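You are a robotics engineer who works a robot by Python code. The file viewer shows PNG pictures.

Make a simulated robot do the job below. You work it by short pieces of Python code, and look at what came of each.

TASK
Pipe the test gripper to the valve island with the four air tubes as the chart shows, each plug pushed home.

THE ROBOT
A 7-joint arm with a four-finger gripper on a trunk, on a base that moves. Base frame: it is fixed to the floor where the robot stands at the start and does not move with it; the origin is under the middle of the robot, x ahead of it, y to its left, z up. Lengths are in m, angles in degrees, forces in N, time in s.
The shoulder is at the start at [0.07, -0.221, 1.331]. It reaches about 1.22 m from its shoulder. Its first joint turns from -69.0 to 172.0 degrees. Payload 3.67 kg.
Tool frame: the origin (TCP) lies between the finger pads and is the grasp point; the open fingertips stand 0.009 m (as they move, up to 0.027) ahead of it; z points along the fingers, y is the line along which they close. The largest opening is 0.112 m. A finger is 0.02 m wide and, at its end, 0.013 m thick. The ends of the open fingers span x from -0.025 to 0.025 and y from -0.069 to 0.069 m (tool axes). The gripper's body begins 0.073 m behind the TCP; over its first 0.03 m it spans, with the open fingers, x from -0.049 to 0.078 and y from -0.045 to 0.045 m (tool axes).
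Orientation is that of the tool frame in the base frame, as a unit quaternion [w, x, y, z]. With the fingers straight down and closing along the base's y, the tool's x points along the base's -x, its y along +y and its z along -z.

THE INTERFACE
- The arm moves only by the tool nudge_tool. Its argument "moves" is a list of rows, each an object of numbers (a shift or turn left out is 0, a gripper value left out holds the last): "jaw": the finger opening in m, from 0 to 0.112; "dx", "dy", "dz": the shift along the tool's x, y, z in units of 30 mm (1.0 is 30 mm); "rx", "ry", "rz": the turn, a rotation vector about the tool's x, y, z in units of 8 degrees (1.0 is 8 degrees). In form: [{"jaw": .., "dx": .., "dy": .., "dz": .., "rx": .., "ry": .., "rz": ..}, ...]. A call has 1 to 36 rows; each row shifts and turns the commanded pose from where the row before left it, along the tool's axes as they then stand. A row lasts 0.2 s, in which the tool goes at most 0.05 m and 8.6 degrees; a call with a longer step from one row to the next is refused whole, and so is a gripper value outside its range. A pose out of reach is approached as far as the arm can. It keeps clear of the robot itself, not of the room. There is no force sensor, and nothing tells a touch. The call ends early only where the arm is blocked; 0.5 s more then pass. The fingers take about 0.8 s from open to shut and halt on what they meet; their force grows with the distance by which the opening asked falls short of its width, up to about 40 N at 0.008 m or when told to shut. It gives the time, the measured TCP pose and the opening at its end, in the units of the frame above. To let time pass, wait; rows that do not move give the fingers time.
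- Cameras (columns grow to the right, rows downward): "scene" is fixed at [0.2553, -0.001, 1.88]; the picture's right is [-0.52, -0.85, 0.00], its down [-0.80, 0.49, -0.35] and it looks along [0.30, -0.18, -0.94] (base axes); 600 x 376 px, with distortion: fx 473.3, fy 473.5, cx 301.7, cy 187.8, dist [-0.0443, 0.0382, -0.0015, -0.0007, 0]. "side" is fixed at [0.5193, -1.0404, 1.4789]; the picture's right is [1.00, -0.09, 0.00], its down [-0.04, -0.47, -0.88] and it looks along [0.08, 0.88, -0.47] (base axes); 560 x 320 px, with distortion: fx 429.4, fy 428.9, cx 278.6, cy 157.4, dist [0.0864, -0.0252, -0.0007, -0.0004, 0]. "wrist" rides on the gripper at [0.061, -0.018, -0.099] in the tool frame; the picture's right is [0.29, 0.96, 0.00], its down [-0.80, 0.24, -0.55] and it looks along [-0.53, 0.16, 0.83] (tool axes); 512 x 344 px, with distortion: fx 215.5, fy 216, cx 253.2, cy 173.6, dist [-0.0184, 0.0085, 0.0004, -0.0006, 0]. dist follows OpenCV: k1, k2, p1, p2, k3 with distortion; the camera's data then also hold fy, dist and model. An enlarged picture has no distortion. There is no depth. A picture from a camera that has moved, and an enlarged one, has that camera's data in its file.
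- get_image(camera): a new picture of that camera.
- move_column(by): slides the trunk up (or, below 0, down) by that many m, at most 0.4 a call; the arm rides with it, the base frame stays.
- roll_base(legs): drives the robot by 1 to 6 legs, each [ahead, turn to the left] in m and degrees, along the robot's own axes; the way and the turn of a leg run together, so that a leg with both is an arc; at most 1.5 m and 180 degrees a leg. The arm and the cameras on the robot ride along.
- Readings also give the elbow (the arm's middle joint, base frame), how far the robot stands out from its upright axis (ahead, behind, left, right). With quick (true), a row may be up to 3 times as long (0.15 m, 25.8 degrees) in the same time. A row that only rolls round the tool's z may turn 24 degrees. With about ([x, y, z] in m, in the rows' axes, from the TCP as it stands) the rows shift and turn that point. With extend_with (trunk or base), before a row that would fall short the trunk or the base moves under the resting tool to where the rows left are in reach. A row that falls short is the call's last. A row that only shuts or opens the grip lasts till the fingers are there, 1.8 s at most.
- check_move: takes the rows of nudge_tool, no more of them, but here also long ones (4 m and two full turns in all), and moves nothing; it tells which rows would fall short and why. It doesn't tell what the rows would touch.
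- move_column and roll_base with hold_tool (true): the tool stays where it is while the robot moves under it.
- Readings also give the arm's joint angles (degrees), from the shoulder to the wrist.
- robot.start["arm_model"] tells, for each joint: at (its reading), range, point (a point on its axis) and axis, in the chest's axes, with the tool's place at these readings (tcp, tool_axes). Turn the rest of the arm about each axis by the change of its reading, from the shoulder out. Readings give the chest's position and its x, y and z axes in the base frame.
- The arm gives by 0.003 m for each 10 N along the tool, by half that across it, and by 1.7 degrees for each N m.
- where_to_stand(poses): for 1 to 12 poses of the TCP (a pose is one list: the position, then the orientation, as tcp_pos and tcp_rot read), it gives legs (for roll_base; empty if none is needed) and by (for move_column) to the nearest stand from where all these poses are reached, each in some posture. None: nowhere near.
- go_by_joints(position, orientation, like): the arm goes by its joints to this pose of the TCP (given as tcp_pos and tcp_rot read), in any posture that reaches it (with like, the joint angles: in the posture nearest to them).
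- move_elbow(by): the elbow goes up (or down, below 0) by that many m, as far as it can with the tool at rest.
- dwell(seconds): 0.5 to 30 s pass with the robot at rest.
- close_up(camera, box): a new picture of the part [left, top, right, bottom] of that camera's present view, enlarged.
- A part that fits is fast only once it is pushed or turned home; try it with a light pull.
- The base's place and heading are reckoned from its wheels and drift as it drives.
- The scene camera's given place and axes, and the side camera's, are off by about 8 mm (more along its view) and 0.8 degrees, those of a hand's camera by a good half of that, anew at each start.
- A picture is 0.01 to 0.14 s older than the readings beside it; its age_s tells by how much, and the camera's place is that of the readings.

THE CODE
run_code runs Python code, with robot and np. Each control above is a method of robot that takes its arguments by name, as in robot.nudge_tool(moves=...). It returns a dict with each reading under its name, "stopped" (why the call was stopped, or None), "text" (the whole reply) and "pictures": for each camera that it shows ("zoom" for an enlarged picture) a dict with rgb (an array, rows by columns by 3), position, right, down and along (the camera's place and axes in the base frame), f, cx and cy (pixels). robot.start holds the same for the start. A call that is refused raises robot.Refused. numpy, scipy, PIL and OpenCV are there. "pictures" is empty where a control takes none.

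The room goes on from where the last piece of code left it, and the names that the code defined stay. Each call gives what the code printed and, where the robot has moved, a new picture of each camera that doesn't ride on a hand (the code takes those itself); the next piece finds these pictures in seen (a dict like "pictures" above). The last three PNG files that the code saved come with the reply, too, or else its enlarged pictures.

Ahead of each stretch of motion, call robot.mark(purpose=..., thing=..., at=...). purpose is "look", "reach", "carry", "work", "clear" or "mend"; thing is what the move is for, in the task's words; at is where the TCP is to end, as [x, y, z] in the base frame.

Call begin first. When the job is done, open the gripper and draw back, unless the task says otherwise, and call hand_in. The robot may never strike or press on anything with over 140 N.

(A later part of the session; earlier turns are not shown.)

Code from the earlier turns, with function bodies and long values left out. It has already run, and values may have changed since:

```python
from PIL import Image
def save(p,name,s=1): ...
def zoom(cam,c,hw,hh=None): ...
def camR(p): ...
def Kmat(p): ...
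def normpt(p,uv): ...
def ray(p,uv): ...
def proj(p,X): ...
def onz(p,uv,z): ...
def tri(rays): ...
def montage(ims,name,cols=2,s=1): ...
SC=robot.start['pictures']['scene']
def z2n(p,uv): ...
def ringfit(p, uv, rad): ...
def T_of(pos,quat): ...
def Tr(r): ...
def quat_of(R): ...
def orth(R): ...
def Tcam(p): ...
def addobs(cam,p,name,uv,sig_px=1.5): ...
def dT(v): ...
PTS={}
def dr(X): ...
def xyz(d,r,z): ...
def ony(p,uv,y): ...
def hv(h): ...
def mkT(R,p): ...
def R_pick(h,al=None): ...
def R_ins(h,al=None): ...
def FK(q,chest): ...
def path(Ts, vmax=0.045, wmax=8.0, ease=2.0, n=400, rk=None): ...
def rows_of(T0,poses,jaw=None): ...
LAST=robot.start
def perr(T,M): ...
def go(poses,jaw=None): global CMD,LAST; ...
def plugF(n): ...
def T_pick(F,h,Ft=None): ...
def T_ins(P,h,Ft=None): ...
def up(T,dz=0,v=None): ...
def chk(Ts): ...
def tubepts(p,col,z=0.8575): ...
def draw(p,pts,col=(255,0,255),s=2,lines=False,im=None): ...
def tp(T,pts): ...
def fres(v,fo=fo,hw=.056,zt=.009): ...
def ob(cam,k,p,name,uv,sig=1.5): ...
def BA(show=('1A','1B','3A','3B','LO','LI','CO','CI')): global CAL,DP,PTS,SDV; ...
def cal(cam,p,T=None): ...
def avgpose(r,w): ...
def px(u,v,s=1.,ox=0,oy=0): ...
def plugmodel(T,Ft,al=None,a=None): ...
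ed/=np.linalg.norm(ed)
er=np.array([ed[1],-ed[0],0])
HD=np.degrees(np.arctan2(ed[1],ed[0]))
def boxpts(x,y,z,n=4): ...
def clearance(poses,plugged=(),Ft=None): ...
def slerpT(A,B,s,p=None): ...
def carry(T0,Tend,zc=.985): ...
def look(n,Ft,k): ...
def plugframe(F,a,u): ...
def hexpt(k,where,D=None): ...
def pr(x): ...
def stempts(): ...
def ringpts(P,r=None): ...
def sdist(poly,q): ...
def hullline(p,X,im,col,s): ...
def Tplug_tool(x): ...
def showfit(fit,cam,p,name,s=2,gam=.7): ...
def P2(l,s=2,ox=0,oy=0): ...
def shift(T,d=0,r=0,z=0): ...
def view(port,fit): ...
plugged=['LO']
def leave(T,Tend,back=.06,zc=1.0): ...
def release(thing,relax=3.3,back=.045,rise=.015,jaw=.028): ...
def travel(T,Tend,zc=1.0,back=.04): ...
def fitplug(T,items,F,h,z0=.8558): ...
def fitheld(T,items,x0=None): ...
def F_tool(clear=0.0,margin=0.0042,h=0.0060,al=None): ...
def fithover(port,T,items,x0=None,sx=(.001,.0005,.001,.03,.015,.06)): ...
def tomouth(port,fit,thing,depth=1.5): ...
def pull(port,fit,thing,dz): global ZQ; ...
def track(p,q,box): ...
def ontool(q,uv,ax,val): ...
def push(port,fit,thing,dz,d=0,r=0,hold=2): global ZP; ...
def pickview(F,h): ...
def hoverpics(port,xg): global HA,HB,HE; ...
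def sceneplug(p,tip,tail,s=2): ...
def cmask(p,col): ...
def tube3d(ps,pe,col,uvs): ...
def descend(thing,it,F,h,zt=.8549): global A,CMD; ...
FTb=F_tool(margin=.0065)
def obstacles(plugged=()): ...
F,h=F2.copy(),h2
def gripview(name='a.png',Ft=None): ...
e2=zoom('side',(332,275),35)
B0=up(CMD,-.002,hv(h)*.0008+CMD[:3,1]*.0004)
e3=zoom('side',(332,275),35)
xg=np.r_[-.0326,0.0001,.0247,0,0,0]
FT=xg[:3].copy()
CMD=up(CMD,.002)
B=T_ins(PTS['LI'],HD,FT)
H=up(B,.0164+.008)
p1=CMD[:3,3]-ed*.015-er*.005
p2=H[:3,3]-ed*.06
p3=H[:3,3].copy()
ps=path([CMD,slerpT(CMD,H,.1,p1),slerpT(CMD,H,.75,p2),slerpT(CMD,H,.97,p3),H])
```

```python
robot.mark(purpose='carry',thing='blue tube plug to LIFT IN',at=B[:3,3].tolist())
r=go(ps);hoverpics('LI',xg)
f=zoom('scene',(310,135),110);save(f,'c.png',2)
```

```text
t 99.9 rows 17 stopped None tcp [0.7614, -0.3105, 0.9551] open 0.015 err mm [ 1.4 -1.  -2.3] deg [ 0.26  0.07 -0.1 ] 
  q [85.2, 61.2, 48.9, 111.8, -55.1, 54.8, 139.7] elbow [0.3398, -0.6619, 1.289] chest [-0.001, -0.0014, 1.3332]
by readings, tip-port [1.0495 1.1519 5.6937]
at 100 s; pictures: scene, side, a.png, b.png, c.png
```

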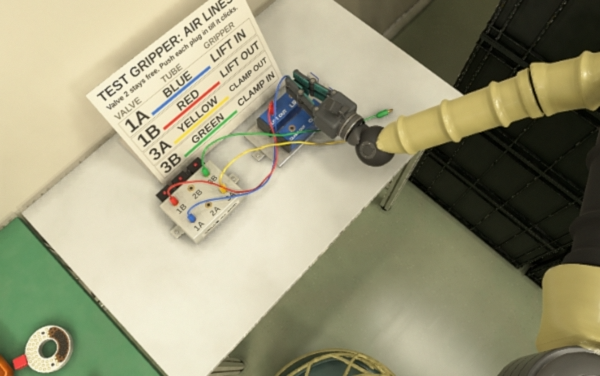

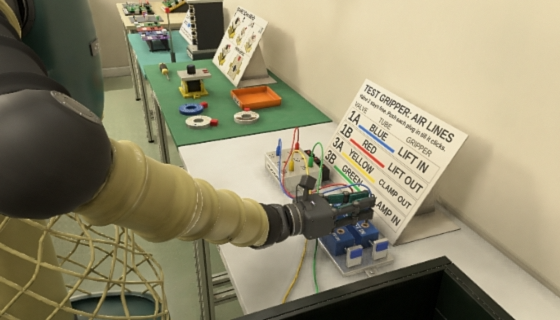

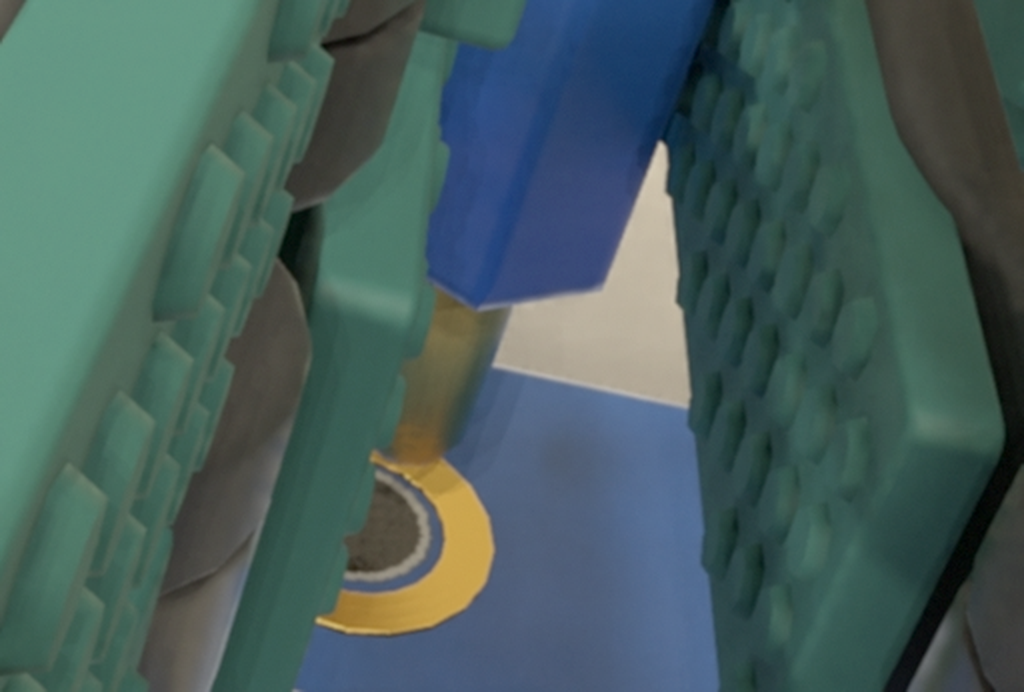

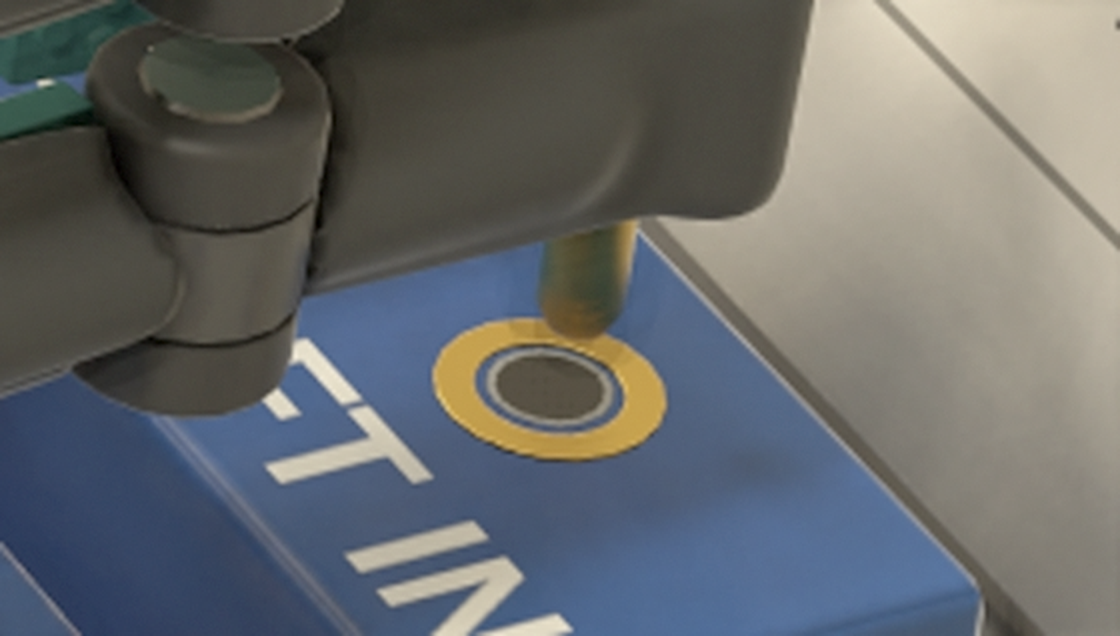

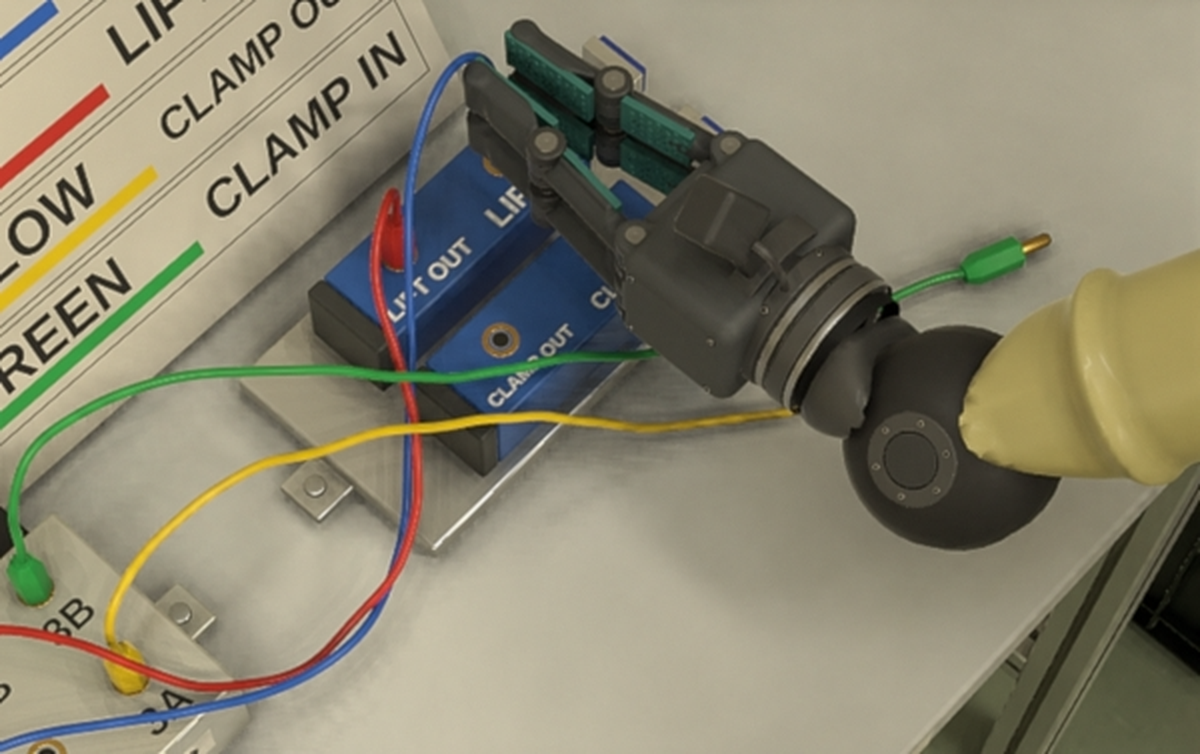

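```python
items=[('wrist',HA,'ring',P2([(443,459),(474,490),(491,522),(494,558),(482,592),(452,618),(408,634),(360,634),(320,623)])),
('wrist',HA,'stem',P2([(512,310),(494,362),(462,432),(440,459),(410,466)])),
('wrist',HA,(0,'f'),P2((478,310))),('wrist',HA,(1,'f'),P2((603,289))),
('side',HE,'centre',P2((549.5,389.5))),('side',HE,'stem',P2([(545,245),(539,300),(637,228),(627,298),(580,339),(556,331),(604,333)]))]
fit=fithover('LI',Tr(LAST),items,xg)
assert abs(fit['v'][:2]).max()<4
a,e=tomouth('LI',fit,'blue tube plug to LIFT IN')
```

```text
F tool [-32.3857   0.1682  24.6147] pitch,yaw,roll [-0.7112 -0.1987  0.5521] port shift [-0.1503  0.1329 -0.2679] side shift [ 0.0385 -0.1458  0.2778]
tip-port (d,r,z) mm [0.92 1.03 6.18] +- [0.15 0.1  0.16] axis [-0.0123 -0.0082 -0.9999] res [ 0.6  0.3  0.3 -0.4 -0.2 -0.4  0.3  0.4 -0.   0.3  0.9 -1.6  1.2 -0.1  0.2 -0.3  0.3  0.5  0.4 -0.5 -0.2  0.   0.1  0.2 -0.5  0.1 -0.3  0.2  0.1
 -0.1 -0.4 -0.2  0.2 -0.1 -0.1 -0.2 -0.   0.1  0.2  0.   0.   0. ]
t 100.7 rows 3 stopped None tcp [0.7603, -0.31, 0.949] open 0.015 err mm [ 1.4 -1.2 -0.7] deg [0.26 0.08 0.09] 
  q [84.5, 60.8, 48.8, 111.3, -55.6, 55.2, 140.2] elbow [0.3413, -0.6633, 1.2818] chest [-0.001, -0.0016, 1.3332]
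moved [-0.9182 -0.7854 -6.1   ]
at 101 s; pictures: scene, side, a.png, b.png
```

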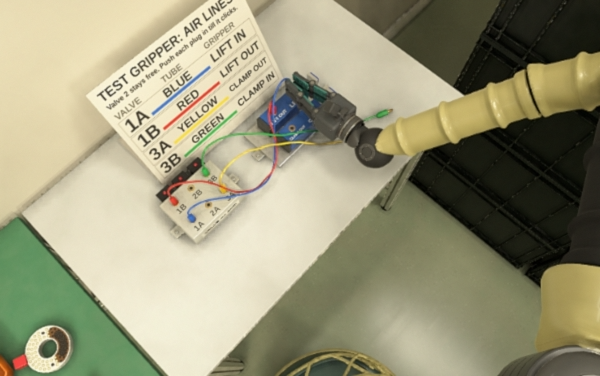

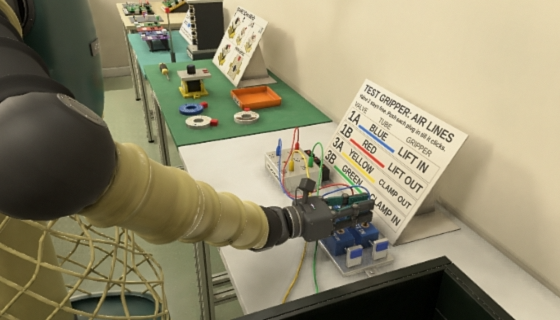

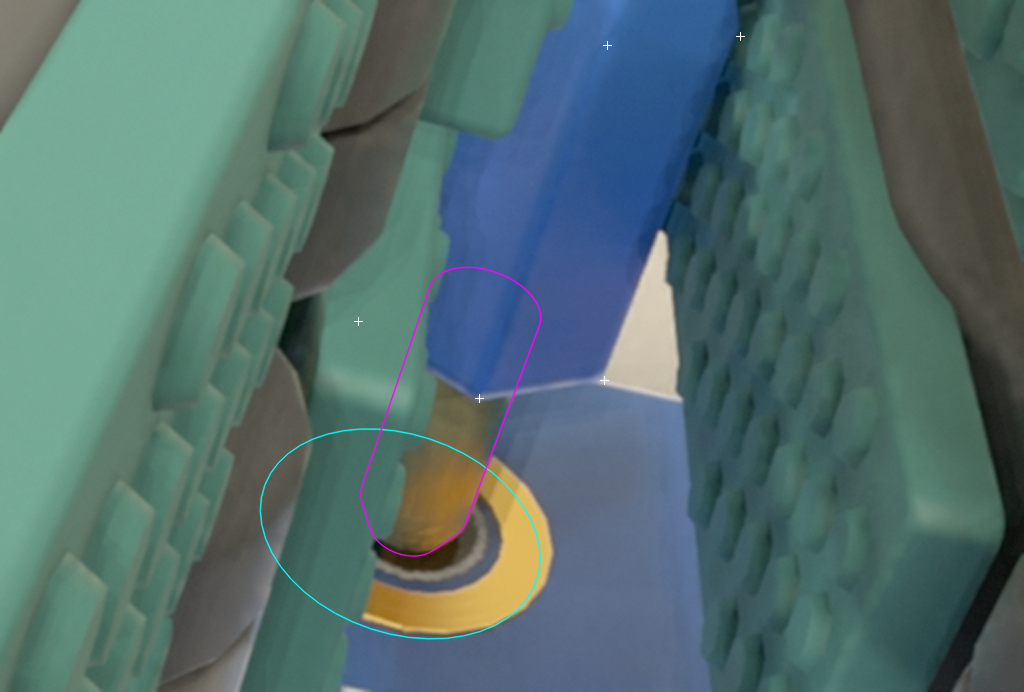

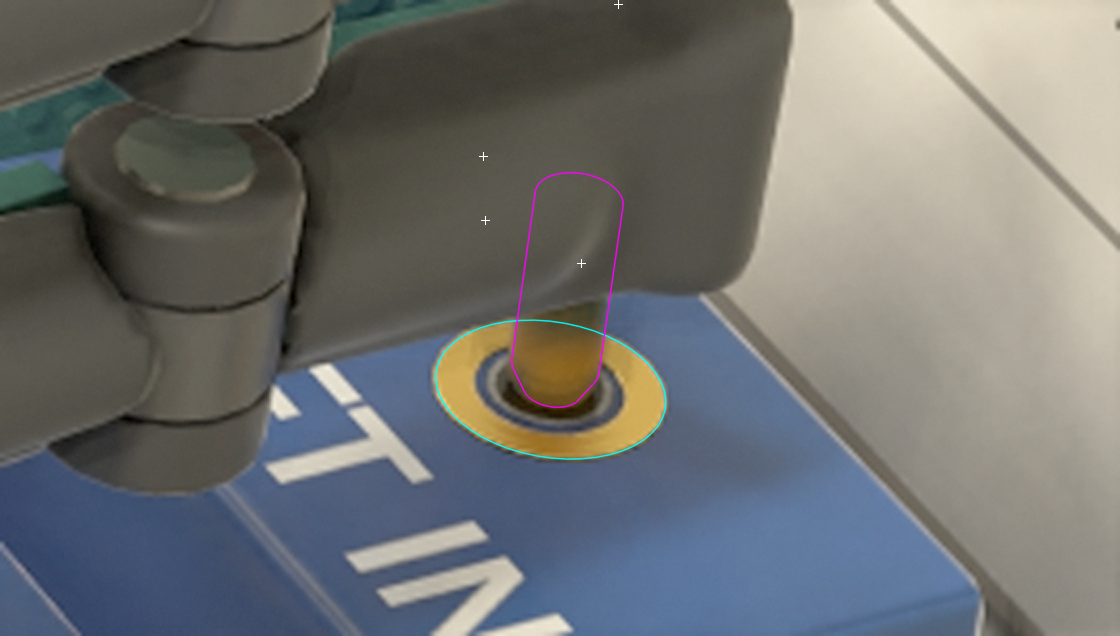

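```python
push('LI',fit,'blue tube plug into LIFT IN',26.5,-.3,.2,hold=1)
```

```text
t 102.4 rows 8 stopped None tcp [0.76, -0.3094, 0.9324] open 0.015 err mm [ 1.4 -0.4  9.2] deg [ 0.48 -1.45  0.08] 
  q [82.3, 59.3, 48.8, 109.2, -57.8, 57.6, 142.0] elbow [0.3529, -0.6553, 1.2701] chest [-0.0021, -0.0007, 1.3342]
moved [ -0.1218  -0.6597 -16.6   ]
face - port mm [ 0.9634 -0.2282  0.5071]
at 102 s; pictures: scene, side, a.png, b.png
```

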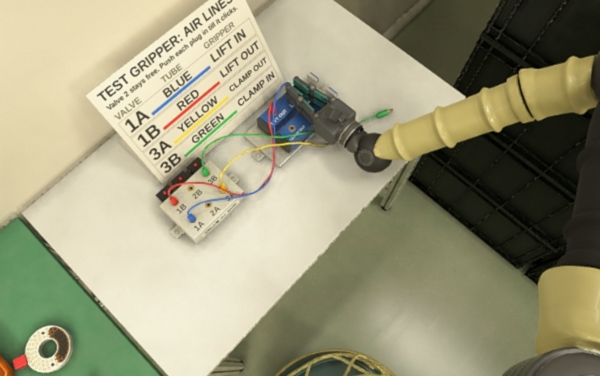

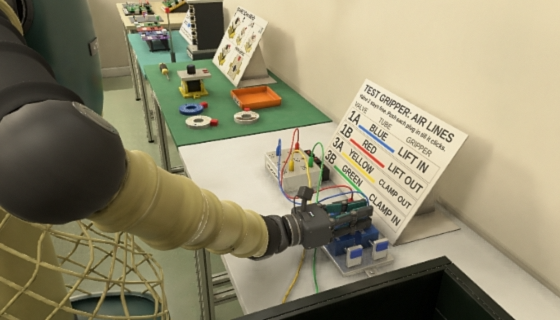

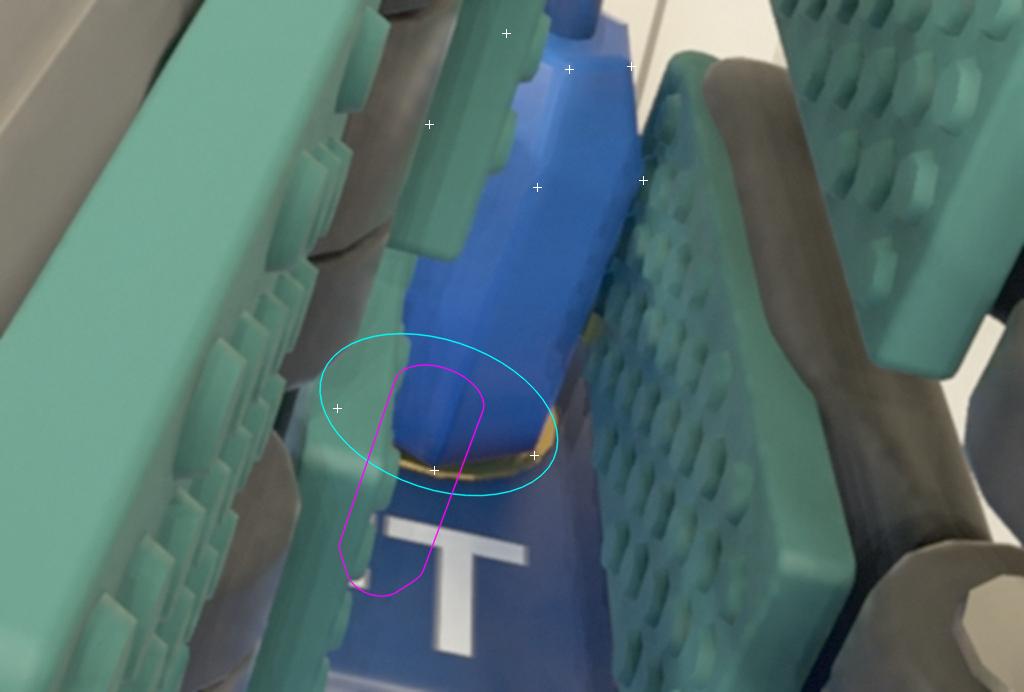

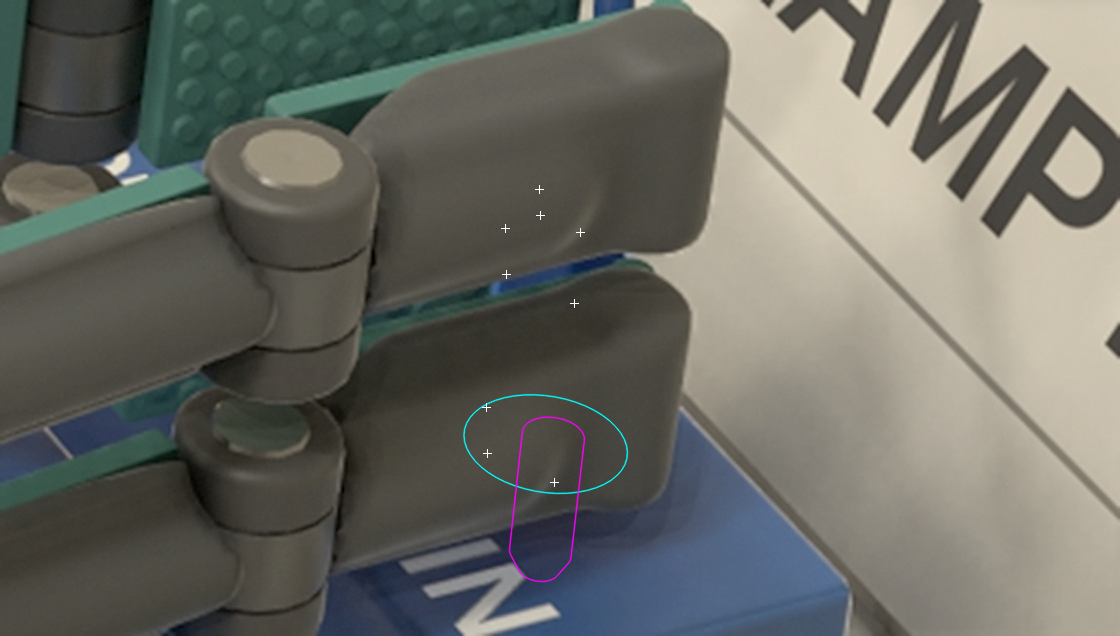

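```python
pull('LI',fit,'blue tube plug in LIFT IN, light pull',11.5)
s,_=track(ZP[0],ZQ[0],(190,250,275,335));print(s);Image.open('a.png').save('c.png')
assert s[1]<5.5
r=release('blue tube plug in LIFT IN',relax=1.3,back=.05,rise=.018);plugged.append('LI')
e=zoom('side',(330,215),60);save(e,'a.png',2)
f=zoom('scene',(340,125),90);save(f,'b.png',2)
```

```text
t 103.2 rows 3 stopped None tcp [0.7596, -0.3104, 0.9333] open 0.015 err mm [ 1.  -1.4 -1.4] deg [ 0.3  -0.25 -0.1 ] 
  q [83.1, 59.8, 48.6, 109.9, -56.8, 56.5, 141.4] elbow [0.3497, -0.656, 1.2766] chest [0.0003, -0.0007, 1.3318]
moved [-0.6616  0.8499  0.9   ]
face - port mm [-0.3921  0.5964  0.9091]
px shift wrist (6 px = 1 mm) (array([-1.4916,  2.0569], dtype=float32), 0.99)
[-1.6127  2.1846]
t 104.8 rows 5 stopped None tcp [0.7127, -0.3235, 0.9491] open 0.0278 err mm [ 2.1 -0.6 -2.3] deg [0.36 0.01 0.15] 
  q [84.6, 65.1, 46.7, 116.0, -58.5, 56.7, 139.2] elbow [0.3098, -0.6806, 1.2841] chest [0.0007, -0.0008, 1.3322]
at 105 s; pictures: scene, side, c.png, a.png, b.png
```

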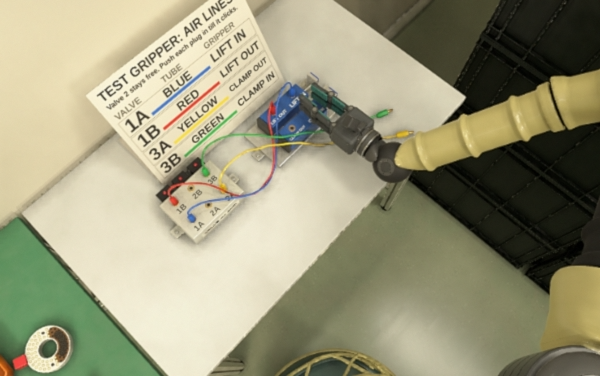

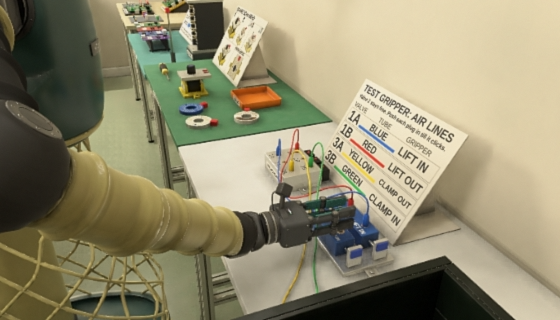

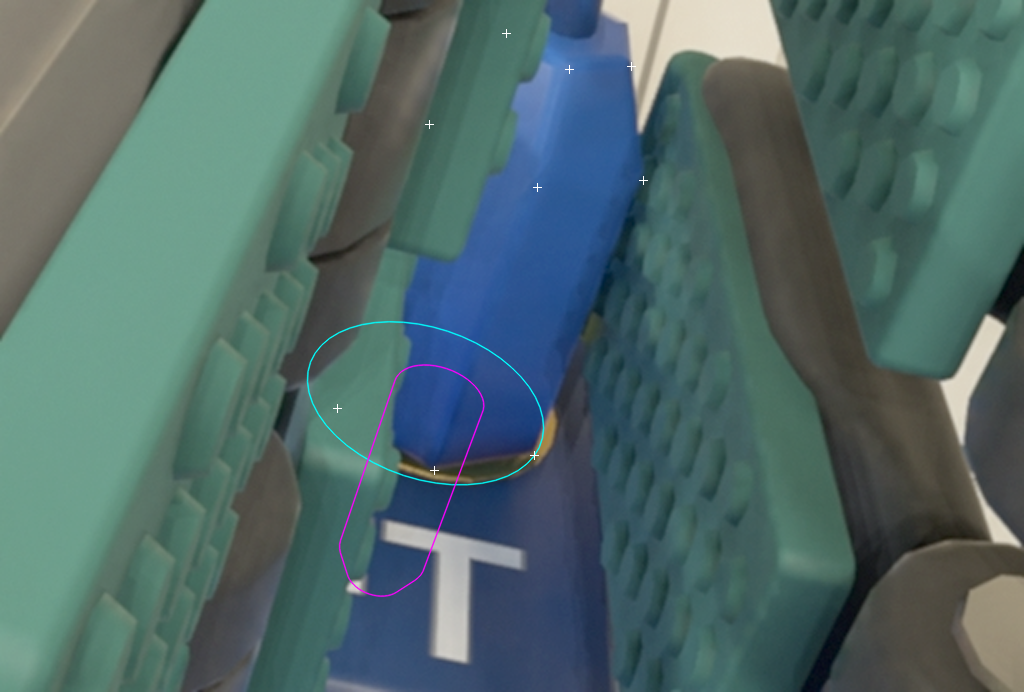

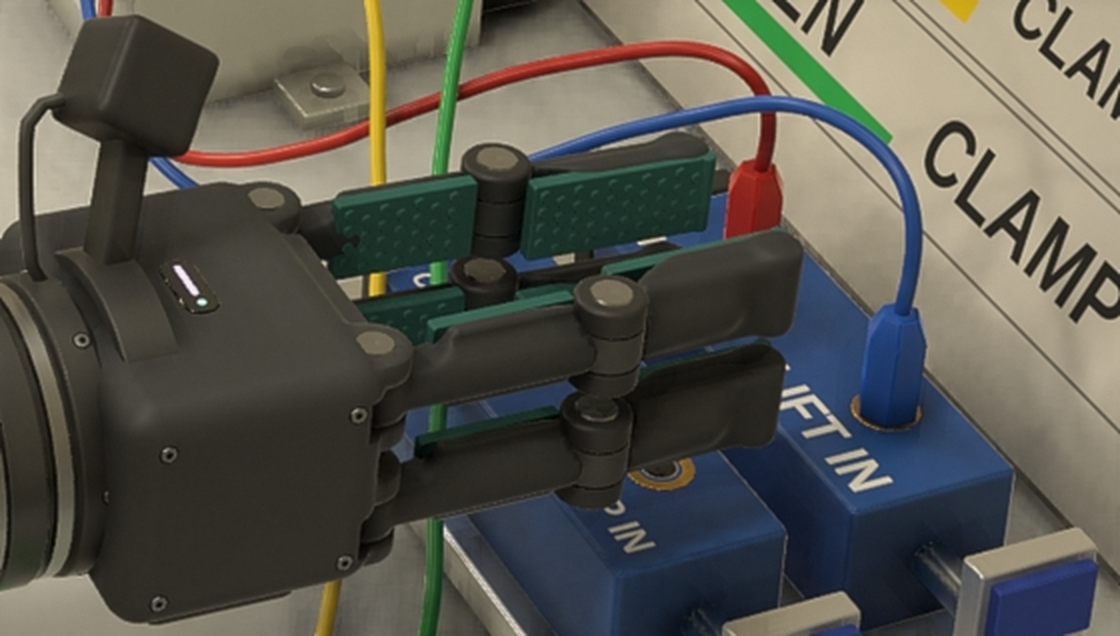

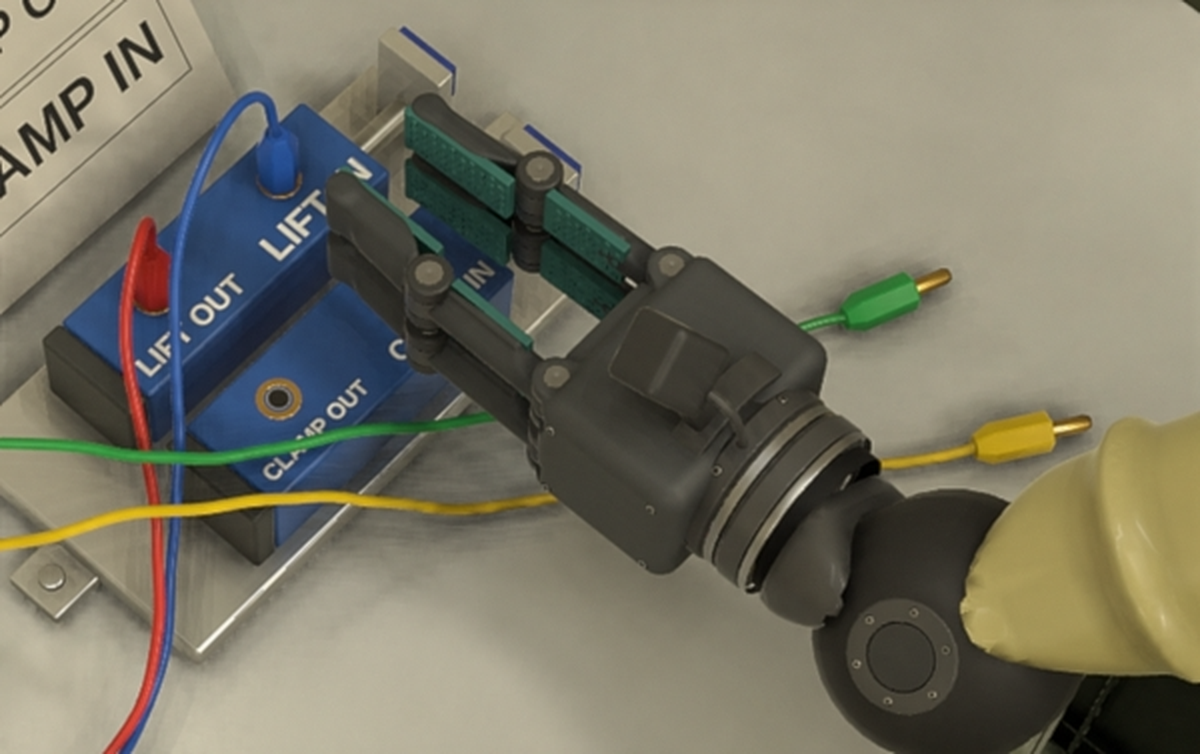

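```python
f2=zoom('scene',(403,134),25);save(f2,'c.png',1.5)
F,h=sceneplug(f,(1089,424),(975,447));F[2]=.8555;A=T_pick(F,h,FTb);H=up(A,.025)
CMD=slerpT(CMD,Tr(LAST),.5)
p1=CMD[:3,3]-ed*.07+er*.01;p1[2]=.985;p2=H[:3,3].copy();p2[2]=.975
ps=path([CMD,slerpT(CMD,H,.2,p1),slerpT(CMD,H,.92,p2),H]);clearance(ps,plugged);c=chk(ps);assert 'every row' in c['text']
robot.mark(purpose='reach',thing='yellow tube, free plug',at=A[:3,3].tolist())
r=go(ps,.028);a=pickview(F,h)
```

```text
plug [0.4121 0.64   0.856 ] -108.02050177285032 len 0.043077655553624215
  table [59, 73, 87, 89, 91, 91, 91, 91, 90, 88, 84, 76, 61, 36, 25]
  cyl [27, 32, 40, 54, 69, 84, 96, 103, 107, 112, 118, 124, 131, 134, 129]
  rod [30, 36, 40, 51, 64, 78, 89, 95, 98, 102, 106, 112, 120, 119, 118]
every row is in reach
t 108.8 rows 15 stopped None tcp [0.5855, -0.468, 0.9012] open 0.0278 err mm [ 2.   1.6 -1.2] deg [-0.29 -0.03 -0.21] 
  q [125.1, 16.2, -16.8, 114.1, 12.8, -9.5, 72.9] elbow [0.4961, -0.3787, 1.5895] chest [0.0009, -0.0009, 1.331]
at 109 s; pictures: scene, side, c.png, b.png, a.png
```

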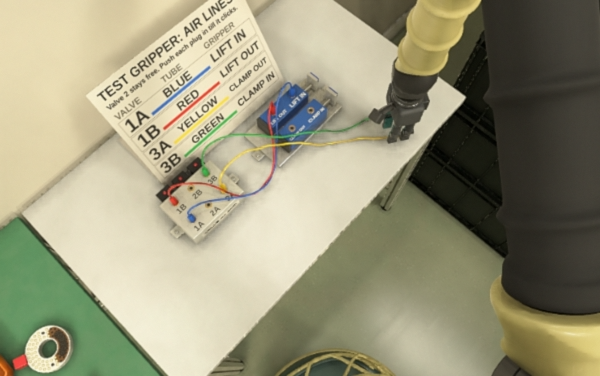

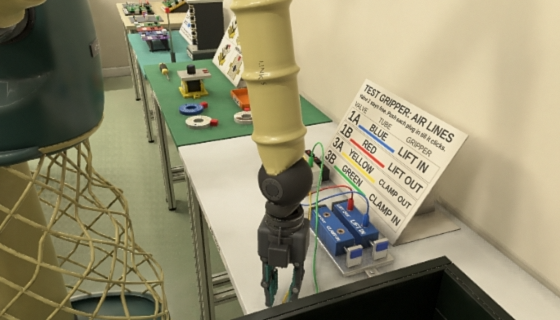

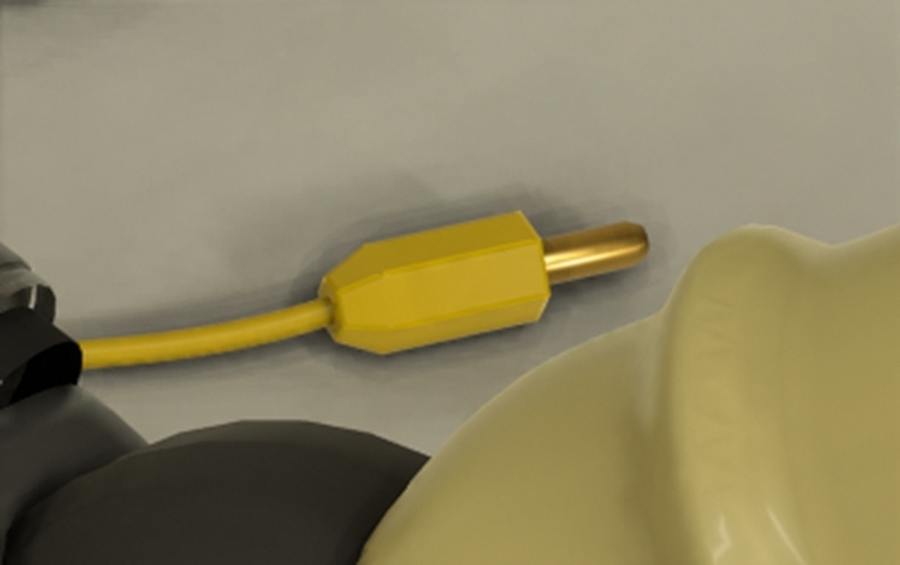

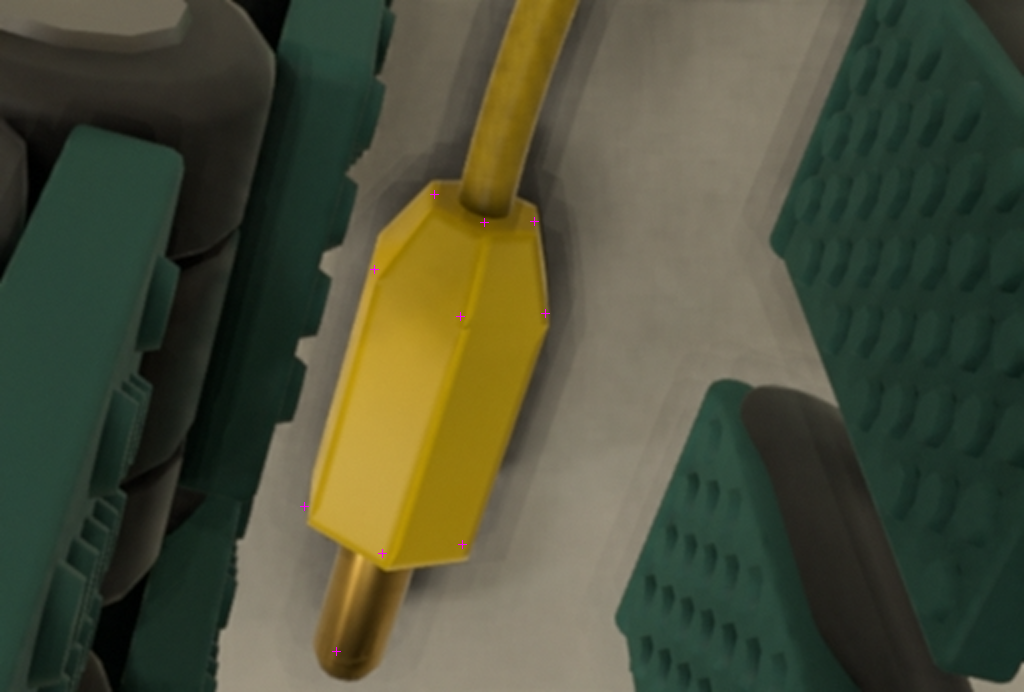

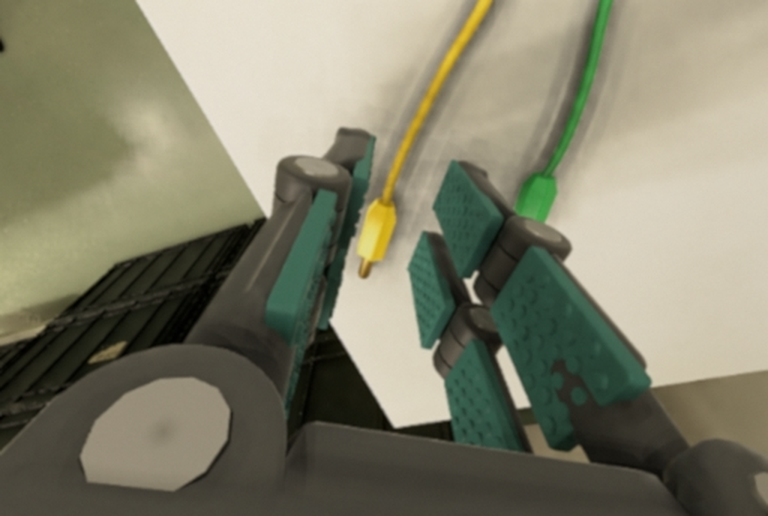

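```python
def descend(thing,it,F,h,zt=.8546,Ft=None):
    global CMD,A
    F2,h2,_=fitplug(Tr(LAST),it,F,h);CMD=slerpT(CMD,Tr(LAST),.7);F2=F2.copy();F2[2]=zt;A=T_pick(F2,h2,Ft)
    robot.mark(purpose='reach',thing=thing,at=A[:3,3].tolist())
    go(path([CMD,up(A,.011),A],vmax=.012));return F2,h2
it=[('wrist',a,k,P2(uv)) for k,uv in [((0,'f'),(387,571)),((1,'f'),(468,561)),((-1,'f'),(307,523)),((1,'s'),(549,325)),((0,'t'),(486,233)),((1,'t'),(537,233)),((-1,'t'),(434,206)),('tail',(486,205))]]
F,h=descend('yellow tube, free plug',it,F,h,Ft=FTb)
a=gripview(Ft=FTb);f2=zoom('scene',proj(cal('scene',SC),F)[0],20);save(f2,'c.png',1.5)
```

```text
plug shift [0.7103 0.635  1.046 ] [ 0.3992 -1.1911  0.6347] res [-0.1 -0.9 -0.1 -0.6  0.7 -0.2 -0.4  0.1 -0.   0.1 -0.4  0.   0.5  0.4 -0.1  0.8  0.   0.   1.5  0.  -1.   0. ]
t 110.1 rows 5 stopped None tcp [0.5824, -0.4692, 0.8778] open 0.0278 err mm [-1.1  1.1  1.3] deg [ 0.35 -0.11 -0.02] 
  q [122.9, 18.0, -15.8, 112.9, 12.4, -8.1, 71.7] elbow [0.4993, -0.3893, 1.5684] chest [0.001, -0.0004, 1.3311]
at 110 s; pictures: scene, side, a.png, c.png
```

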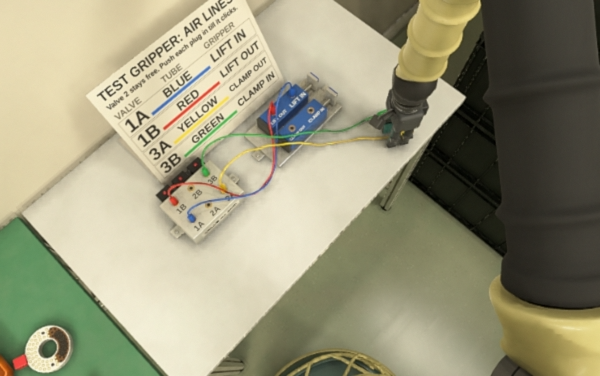

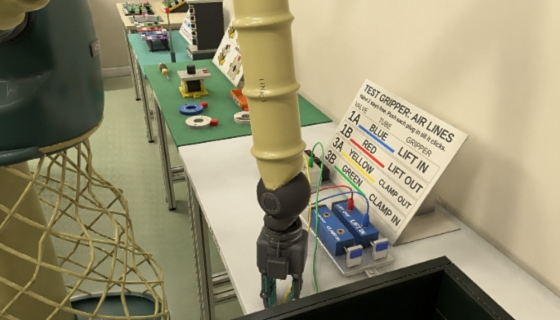

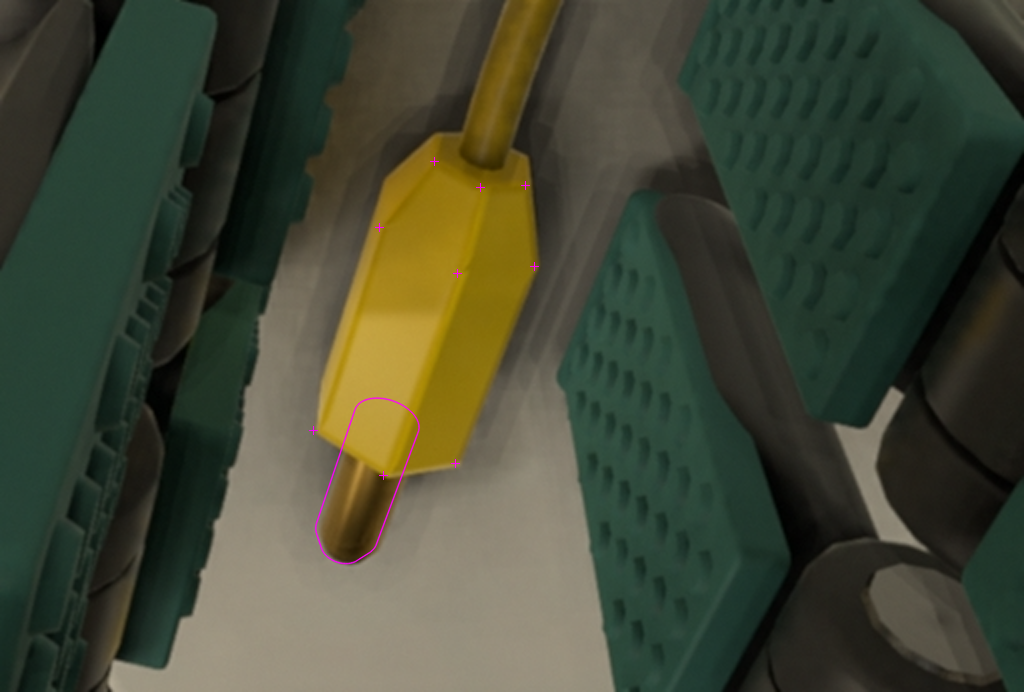

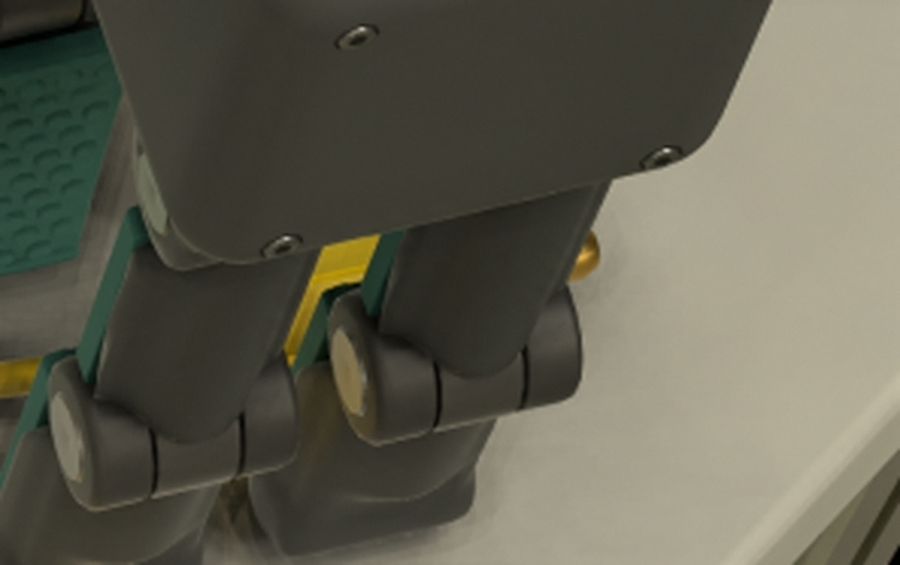

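```python
r=go([CMD],[0.0]);a=gripview('c.png',FTb)
assert .0140<r['opening']<.0165
xg=np.r_[-.0318,0.0001,.0232,0,0,0];FT=xg[:3].copy()
B=T_ins(PTS['CO'],HD,FT);H=up(B,.0164+.009)
p1=CMD[:3,3]-er*.01;p1[2]=.96;p2=H[:3,3]-ed*.05+er*.01;p2[2]=.99;p3=H[:3,3].copy();p3[2]=.98
ps=path([CMD,slerpT(CMD,H,.1,p1),slerpT(CMD,H,.8,p2),slerpT(CMD,H,.97,p3),H]);clearance(ps,plugged,Ft=FT);c=chk(ps);assert 'every row' in c['text']
robot.mark(purpose='carry',thing='yellow tube plug to CLAMP OUT',at=B[:3,3].tolist())
r=go(ps);hoverpics('CO',xg)
f=zoom('scene',(280,160),100);save(f,'c.png',2)
```

```text
t 111.0 rows 1 stopped None tcp [0.5826, -0.4714, 0.8784] open 0.0147 err mm [-0.9 -1.1  1.9] deg [ 0.28 -0.02 -0.11] 
  q [122.8, 17.9, -15.8, 112.8, 12.4, -8.3, 71.8] elbow [0.5015, -0.3873, 1.5661] chest [0.0008, -0.0009, 1.3309]
  table [10, 37, 58, 69, 75, 78, 79, 79, 81, 82, 84, 85, 81, 69, 59]
  cyl [122, 128, 115, 105, 98, 94, 92, 86, 77, 68, 53, 40, 31, 19, 9]
every row is in reach
t 114.8 rows 15 stopped None tcp [0.685, -0.2642, 0.9592] open 0.0147 err mm [-0.7 -0.2  1.7] deg [ 0.33  0.08 -0.34] 
  q [83.4, 62.0, 47.3, 121.9, -53.2, 62.7, 131.7] elbow [0.3317, -0.6702, 1.2733] chest [-0.0, -0.0005, 1.3303]
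by readings, tip-port [-0.7413 -0.1533 10.705 ]
at 115 s; pictures: scene, side, a.png, b.png, c.png
```

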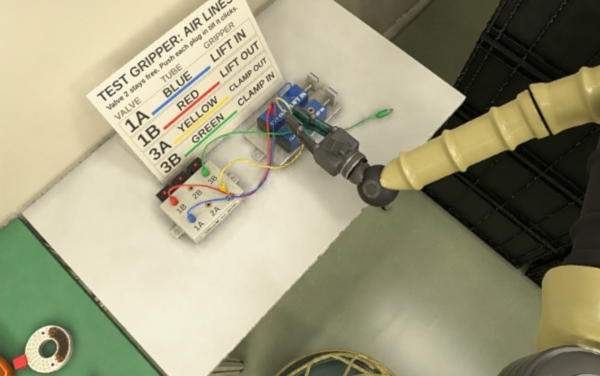

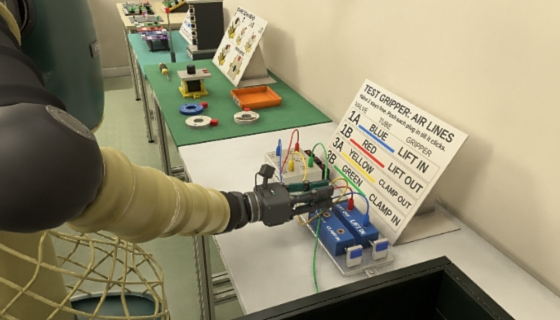

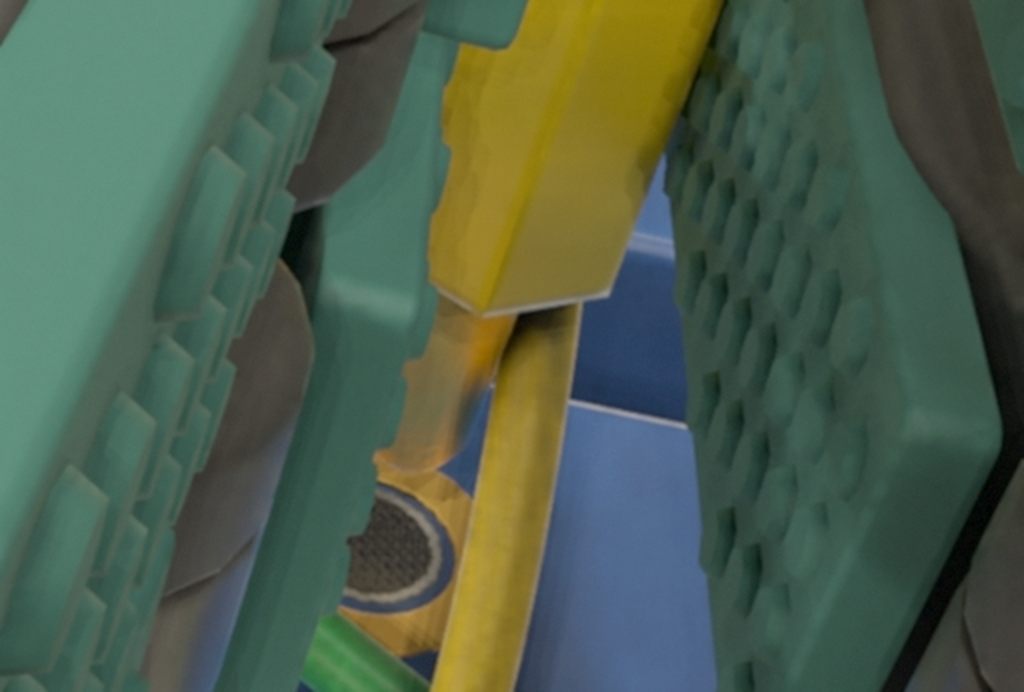

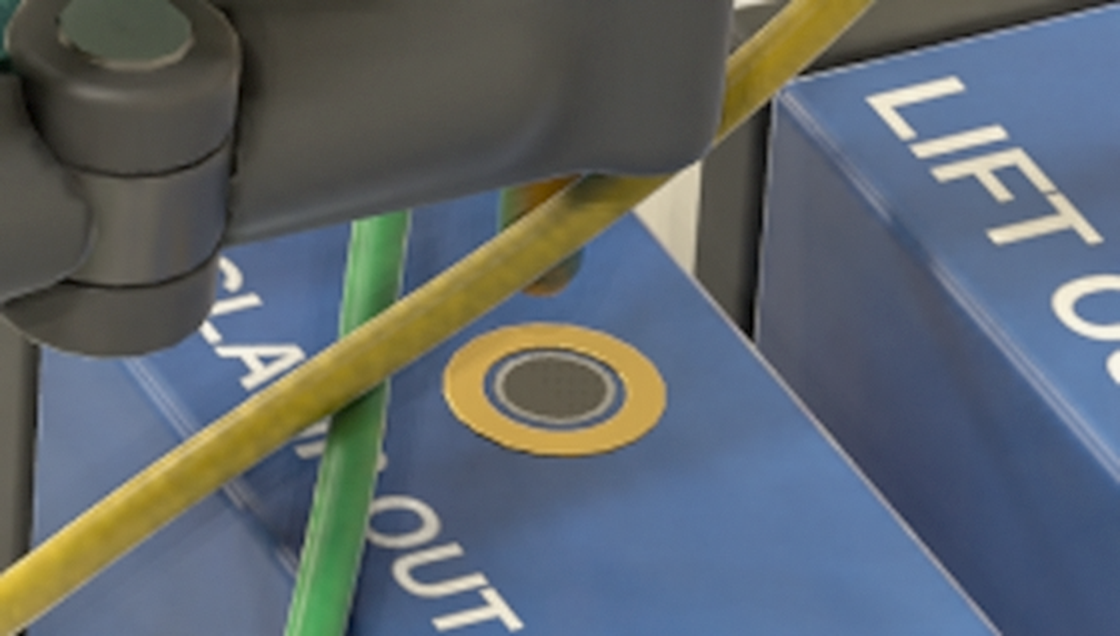

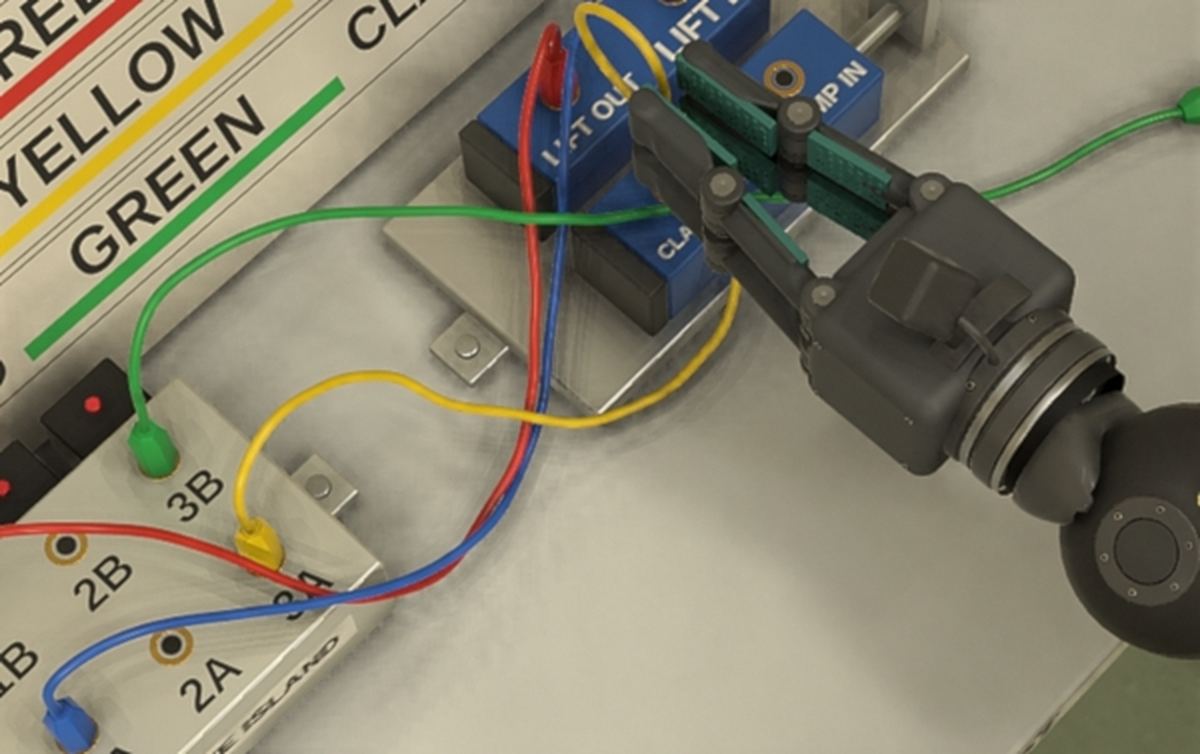

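```python
H0=CMD.copy()
K1=shift(H0,-12,0,65);K2=shift(H0,-15,45,65)
robot.mark(purpose='mend',thing='yellow tube: unhook it from the stem',at=K2[:3,3].tolist())
ps=path([CMD,K1,K2],vmax=.03);clearance(ps,plugged,Ft=FT)
r=go(ps)
w=robot.get_image(camera='wrist')['pictures']['wrist'];save(w,'a.png',2)
e=zoom('side',(325,195),65);save(e,'b.png',2)
f=zoom('scene',(290,135),80);save(f,'c.png',2)
```

```text
cyl [15, 32, 53, 69, 74, 74]
t 117.0 rows 6 stopped None tcp [0.6828, -0.3114, 1.0223] open 0.0147 err mm [-1.  -0.  -0.2] deg [ 0.26  0.07 -0.26] 
  q [91.3, 71.2, 46.6, 126.0, -52.4, 53.7, 130.7] elbow [0.2638, -0.7063, 1.3073] chest [-0.0001, -0.0007, 1.3303]
at 117 s; pictures: scene, side, a.png, b.png, c.png
```

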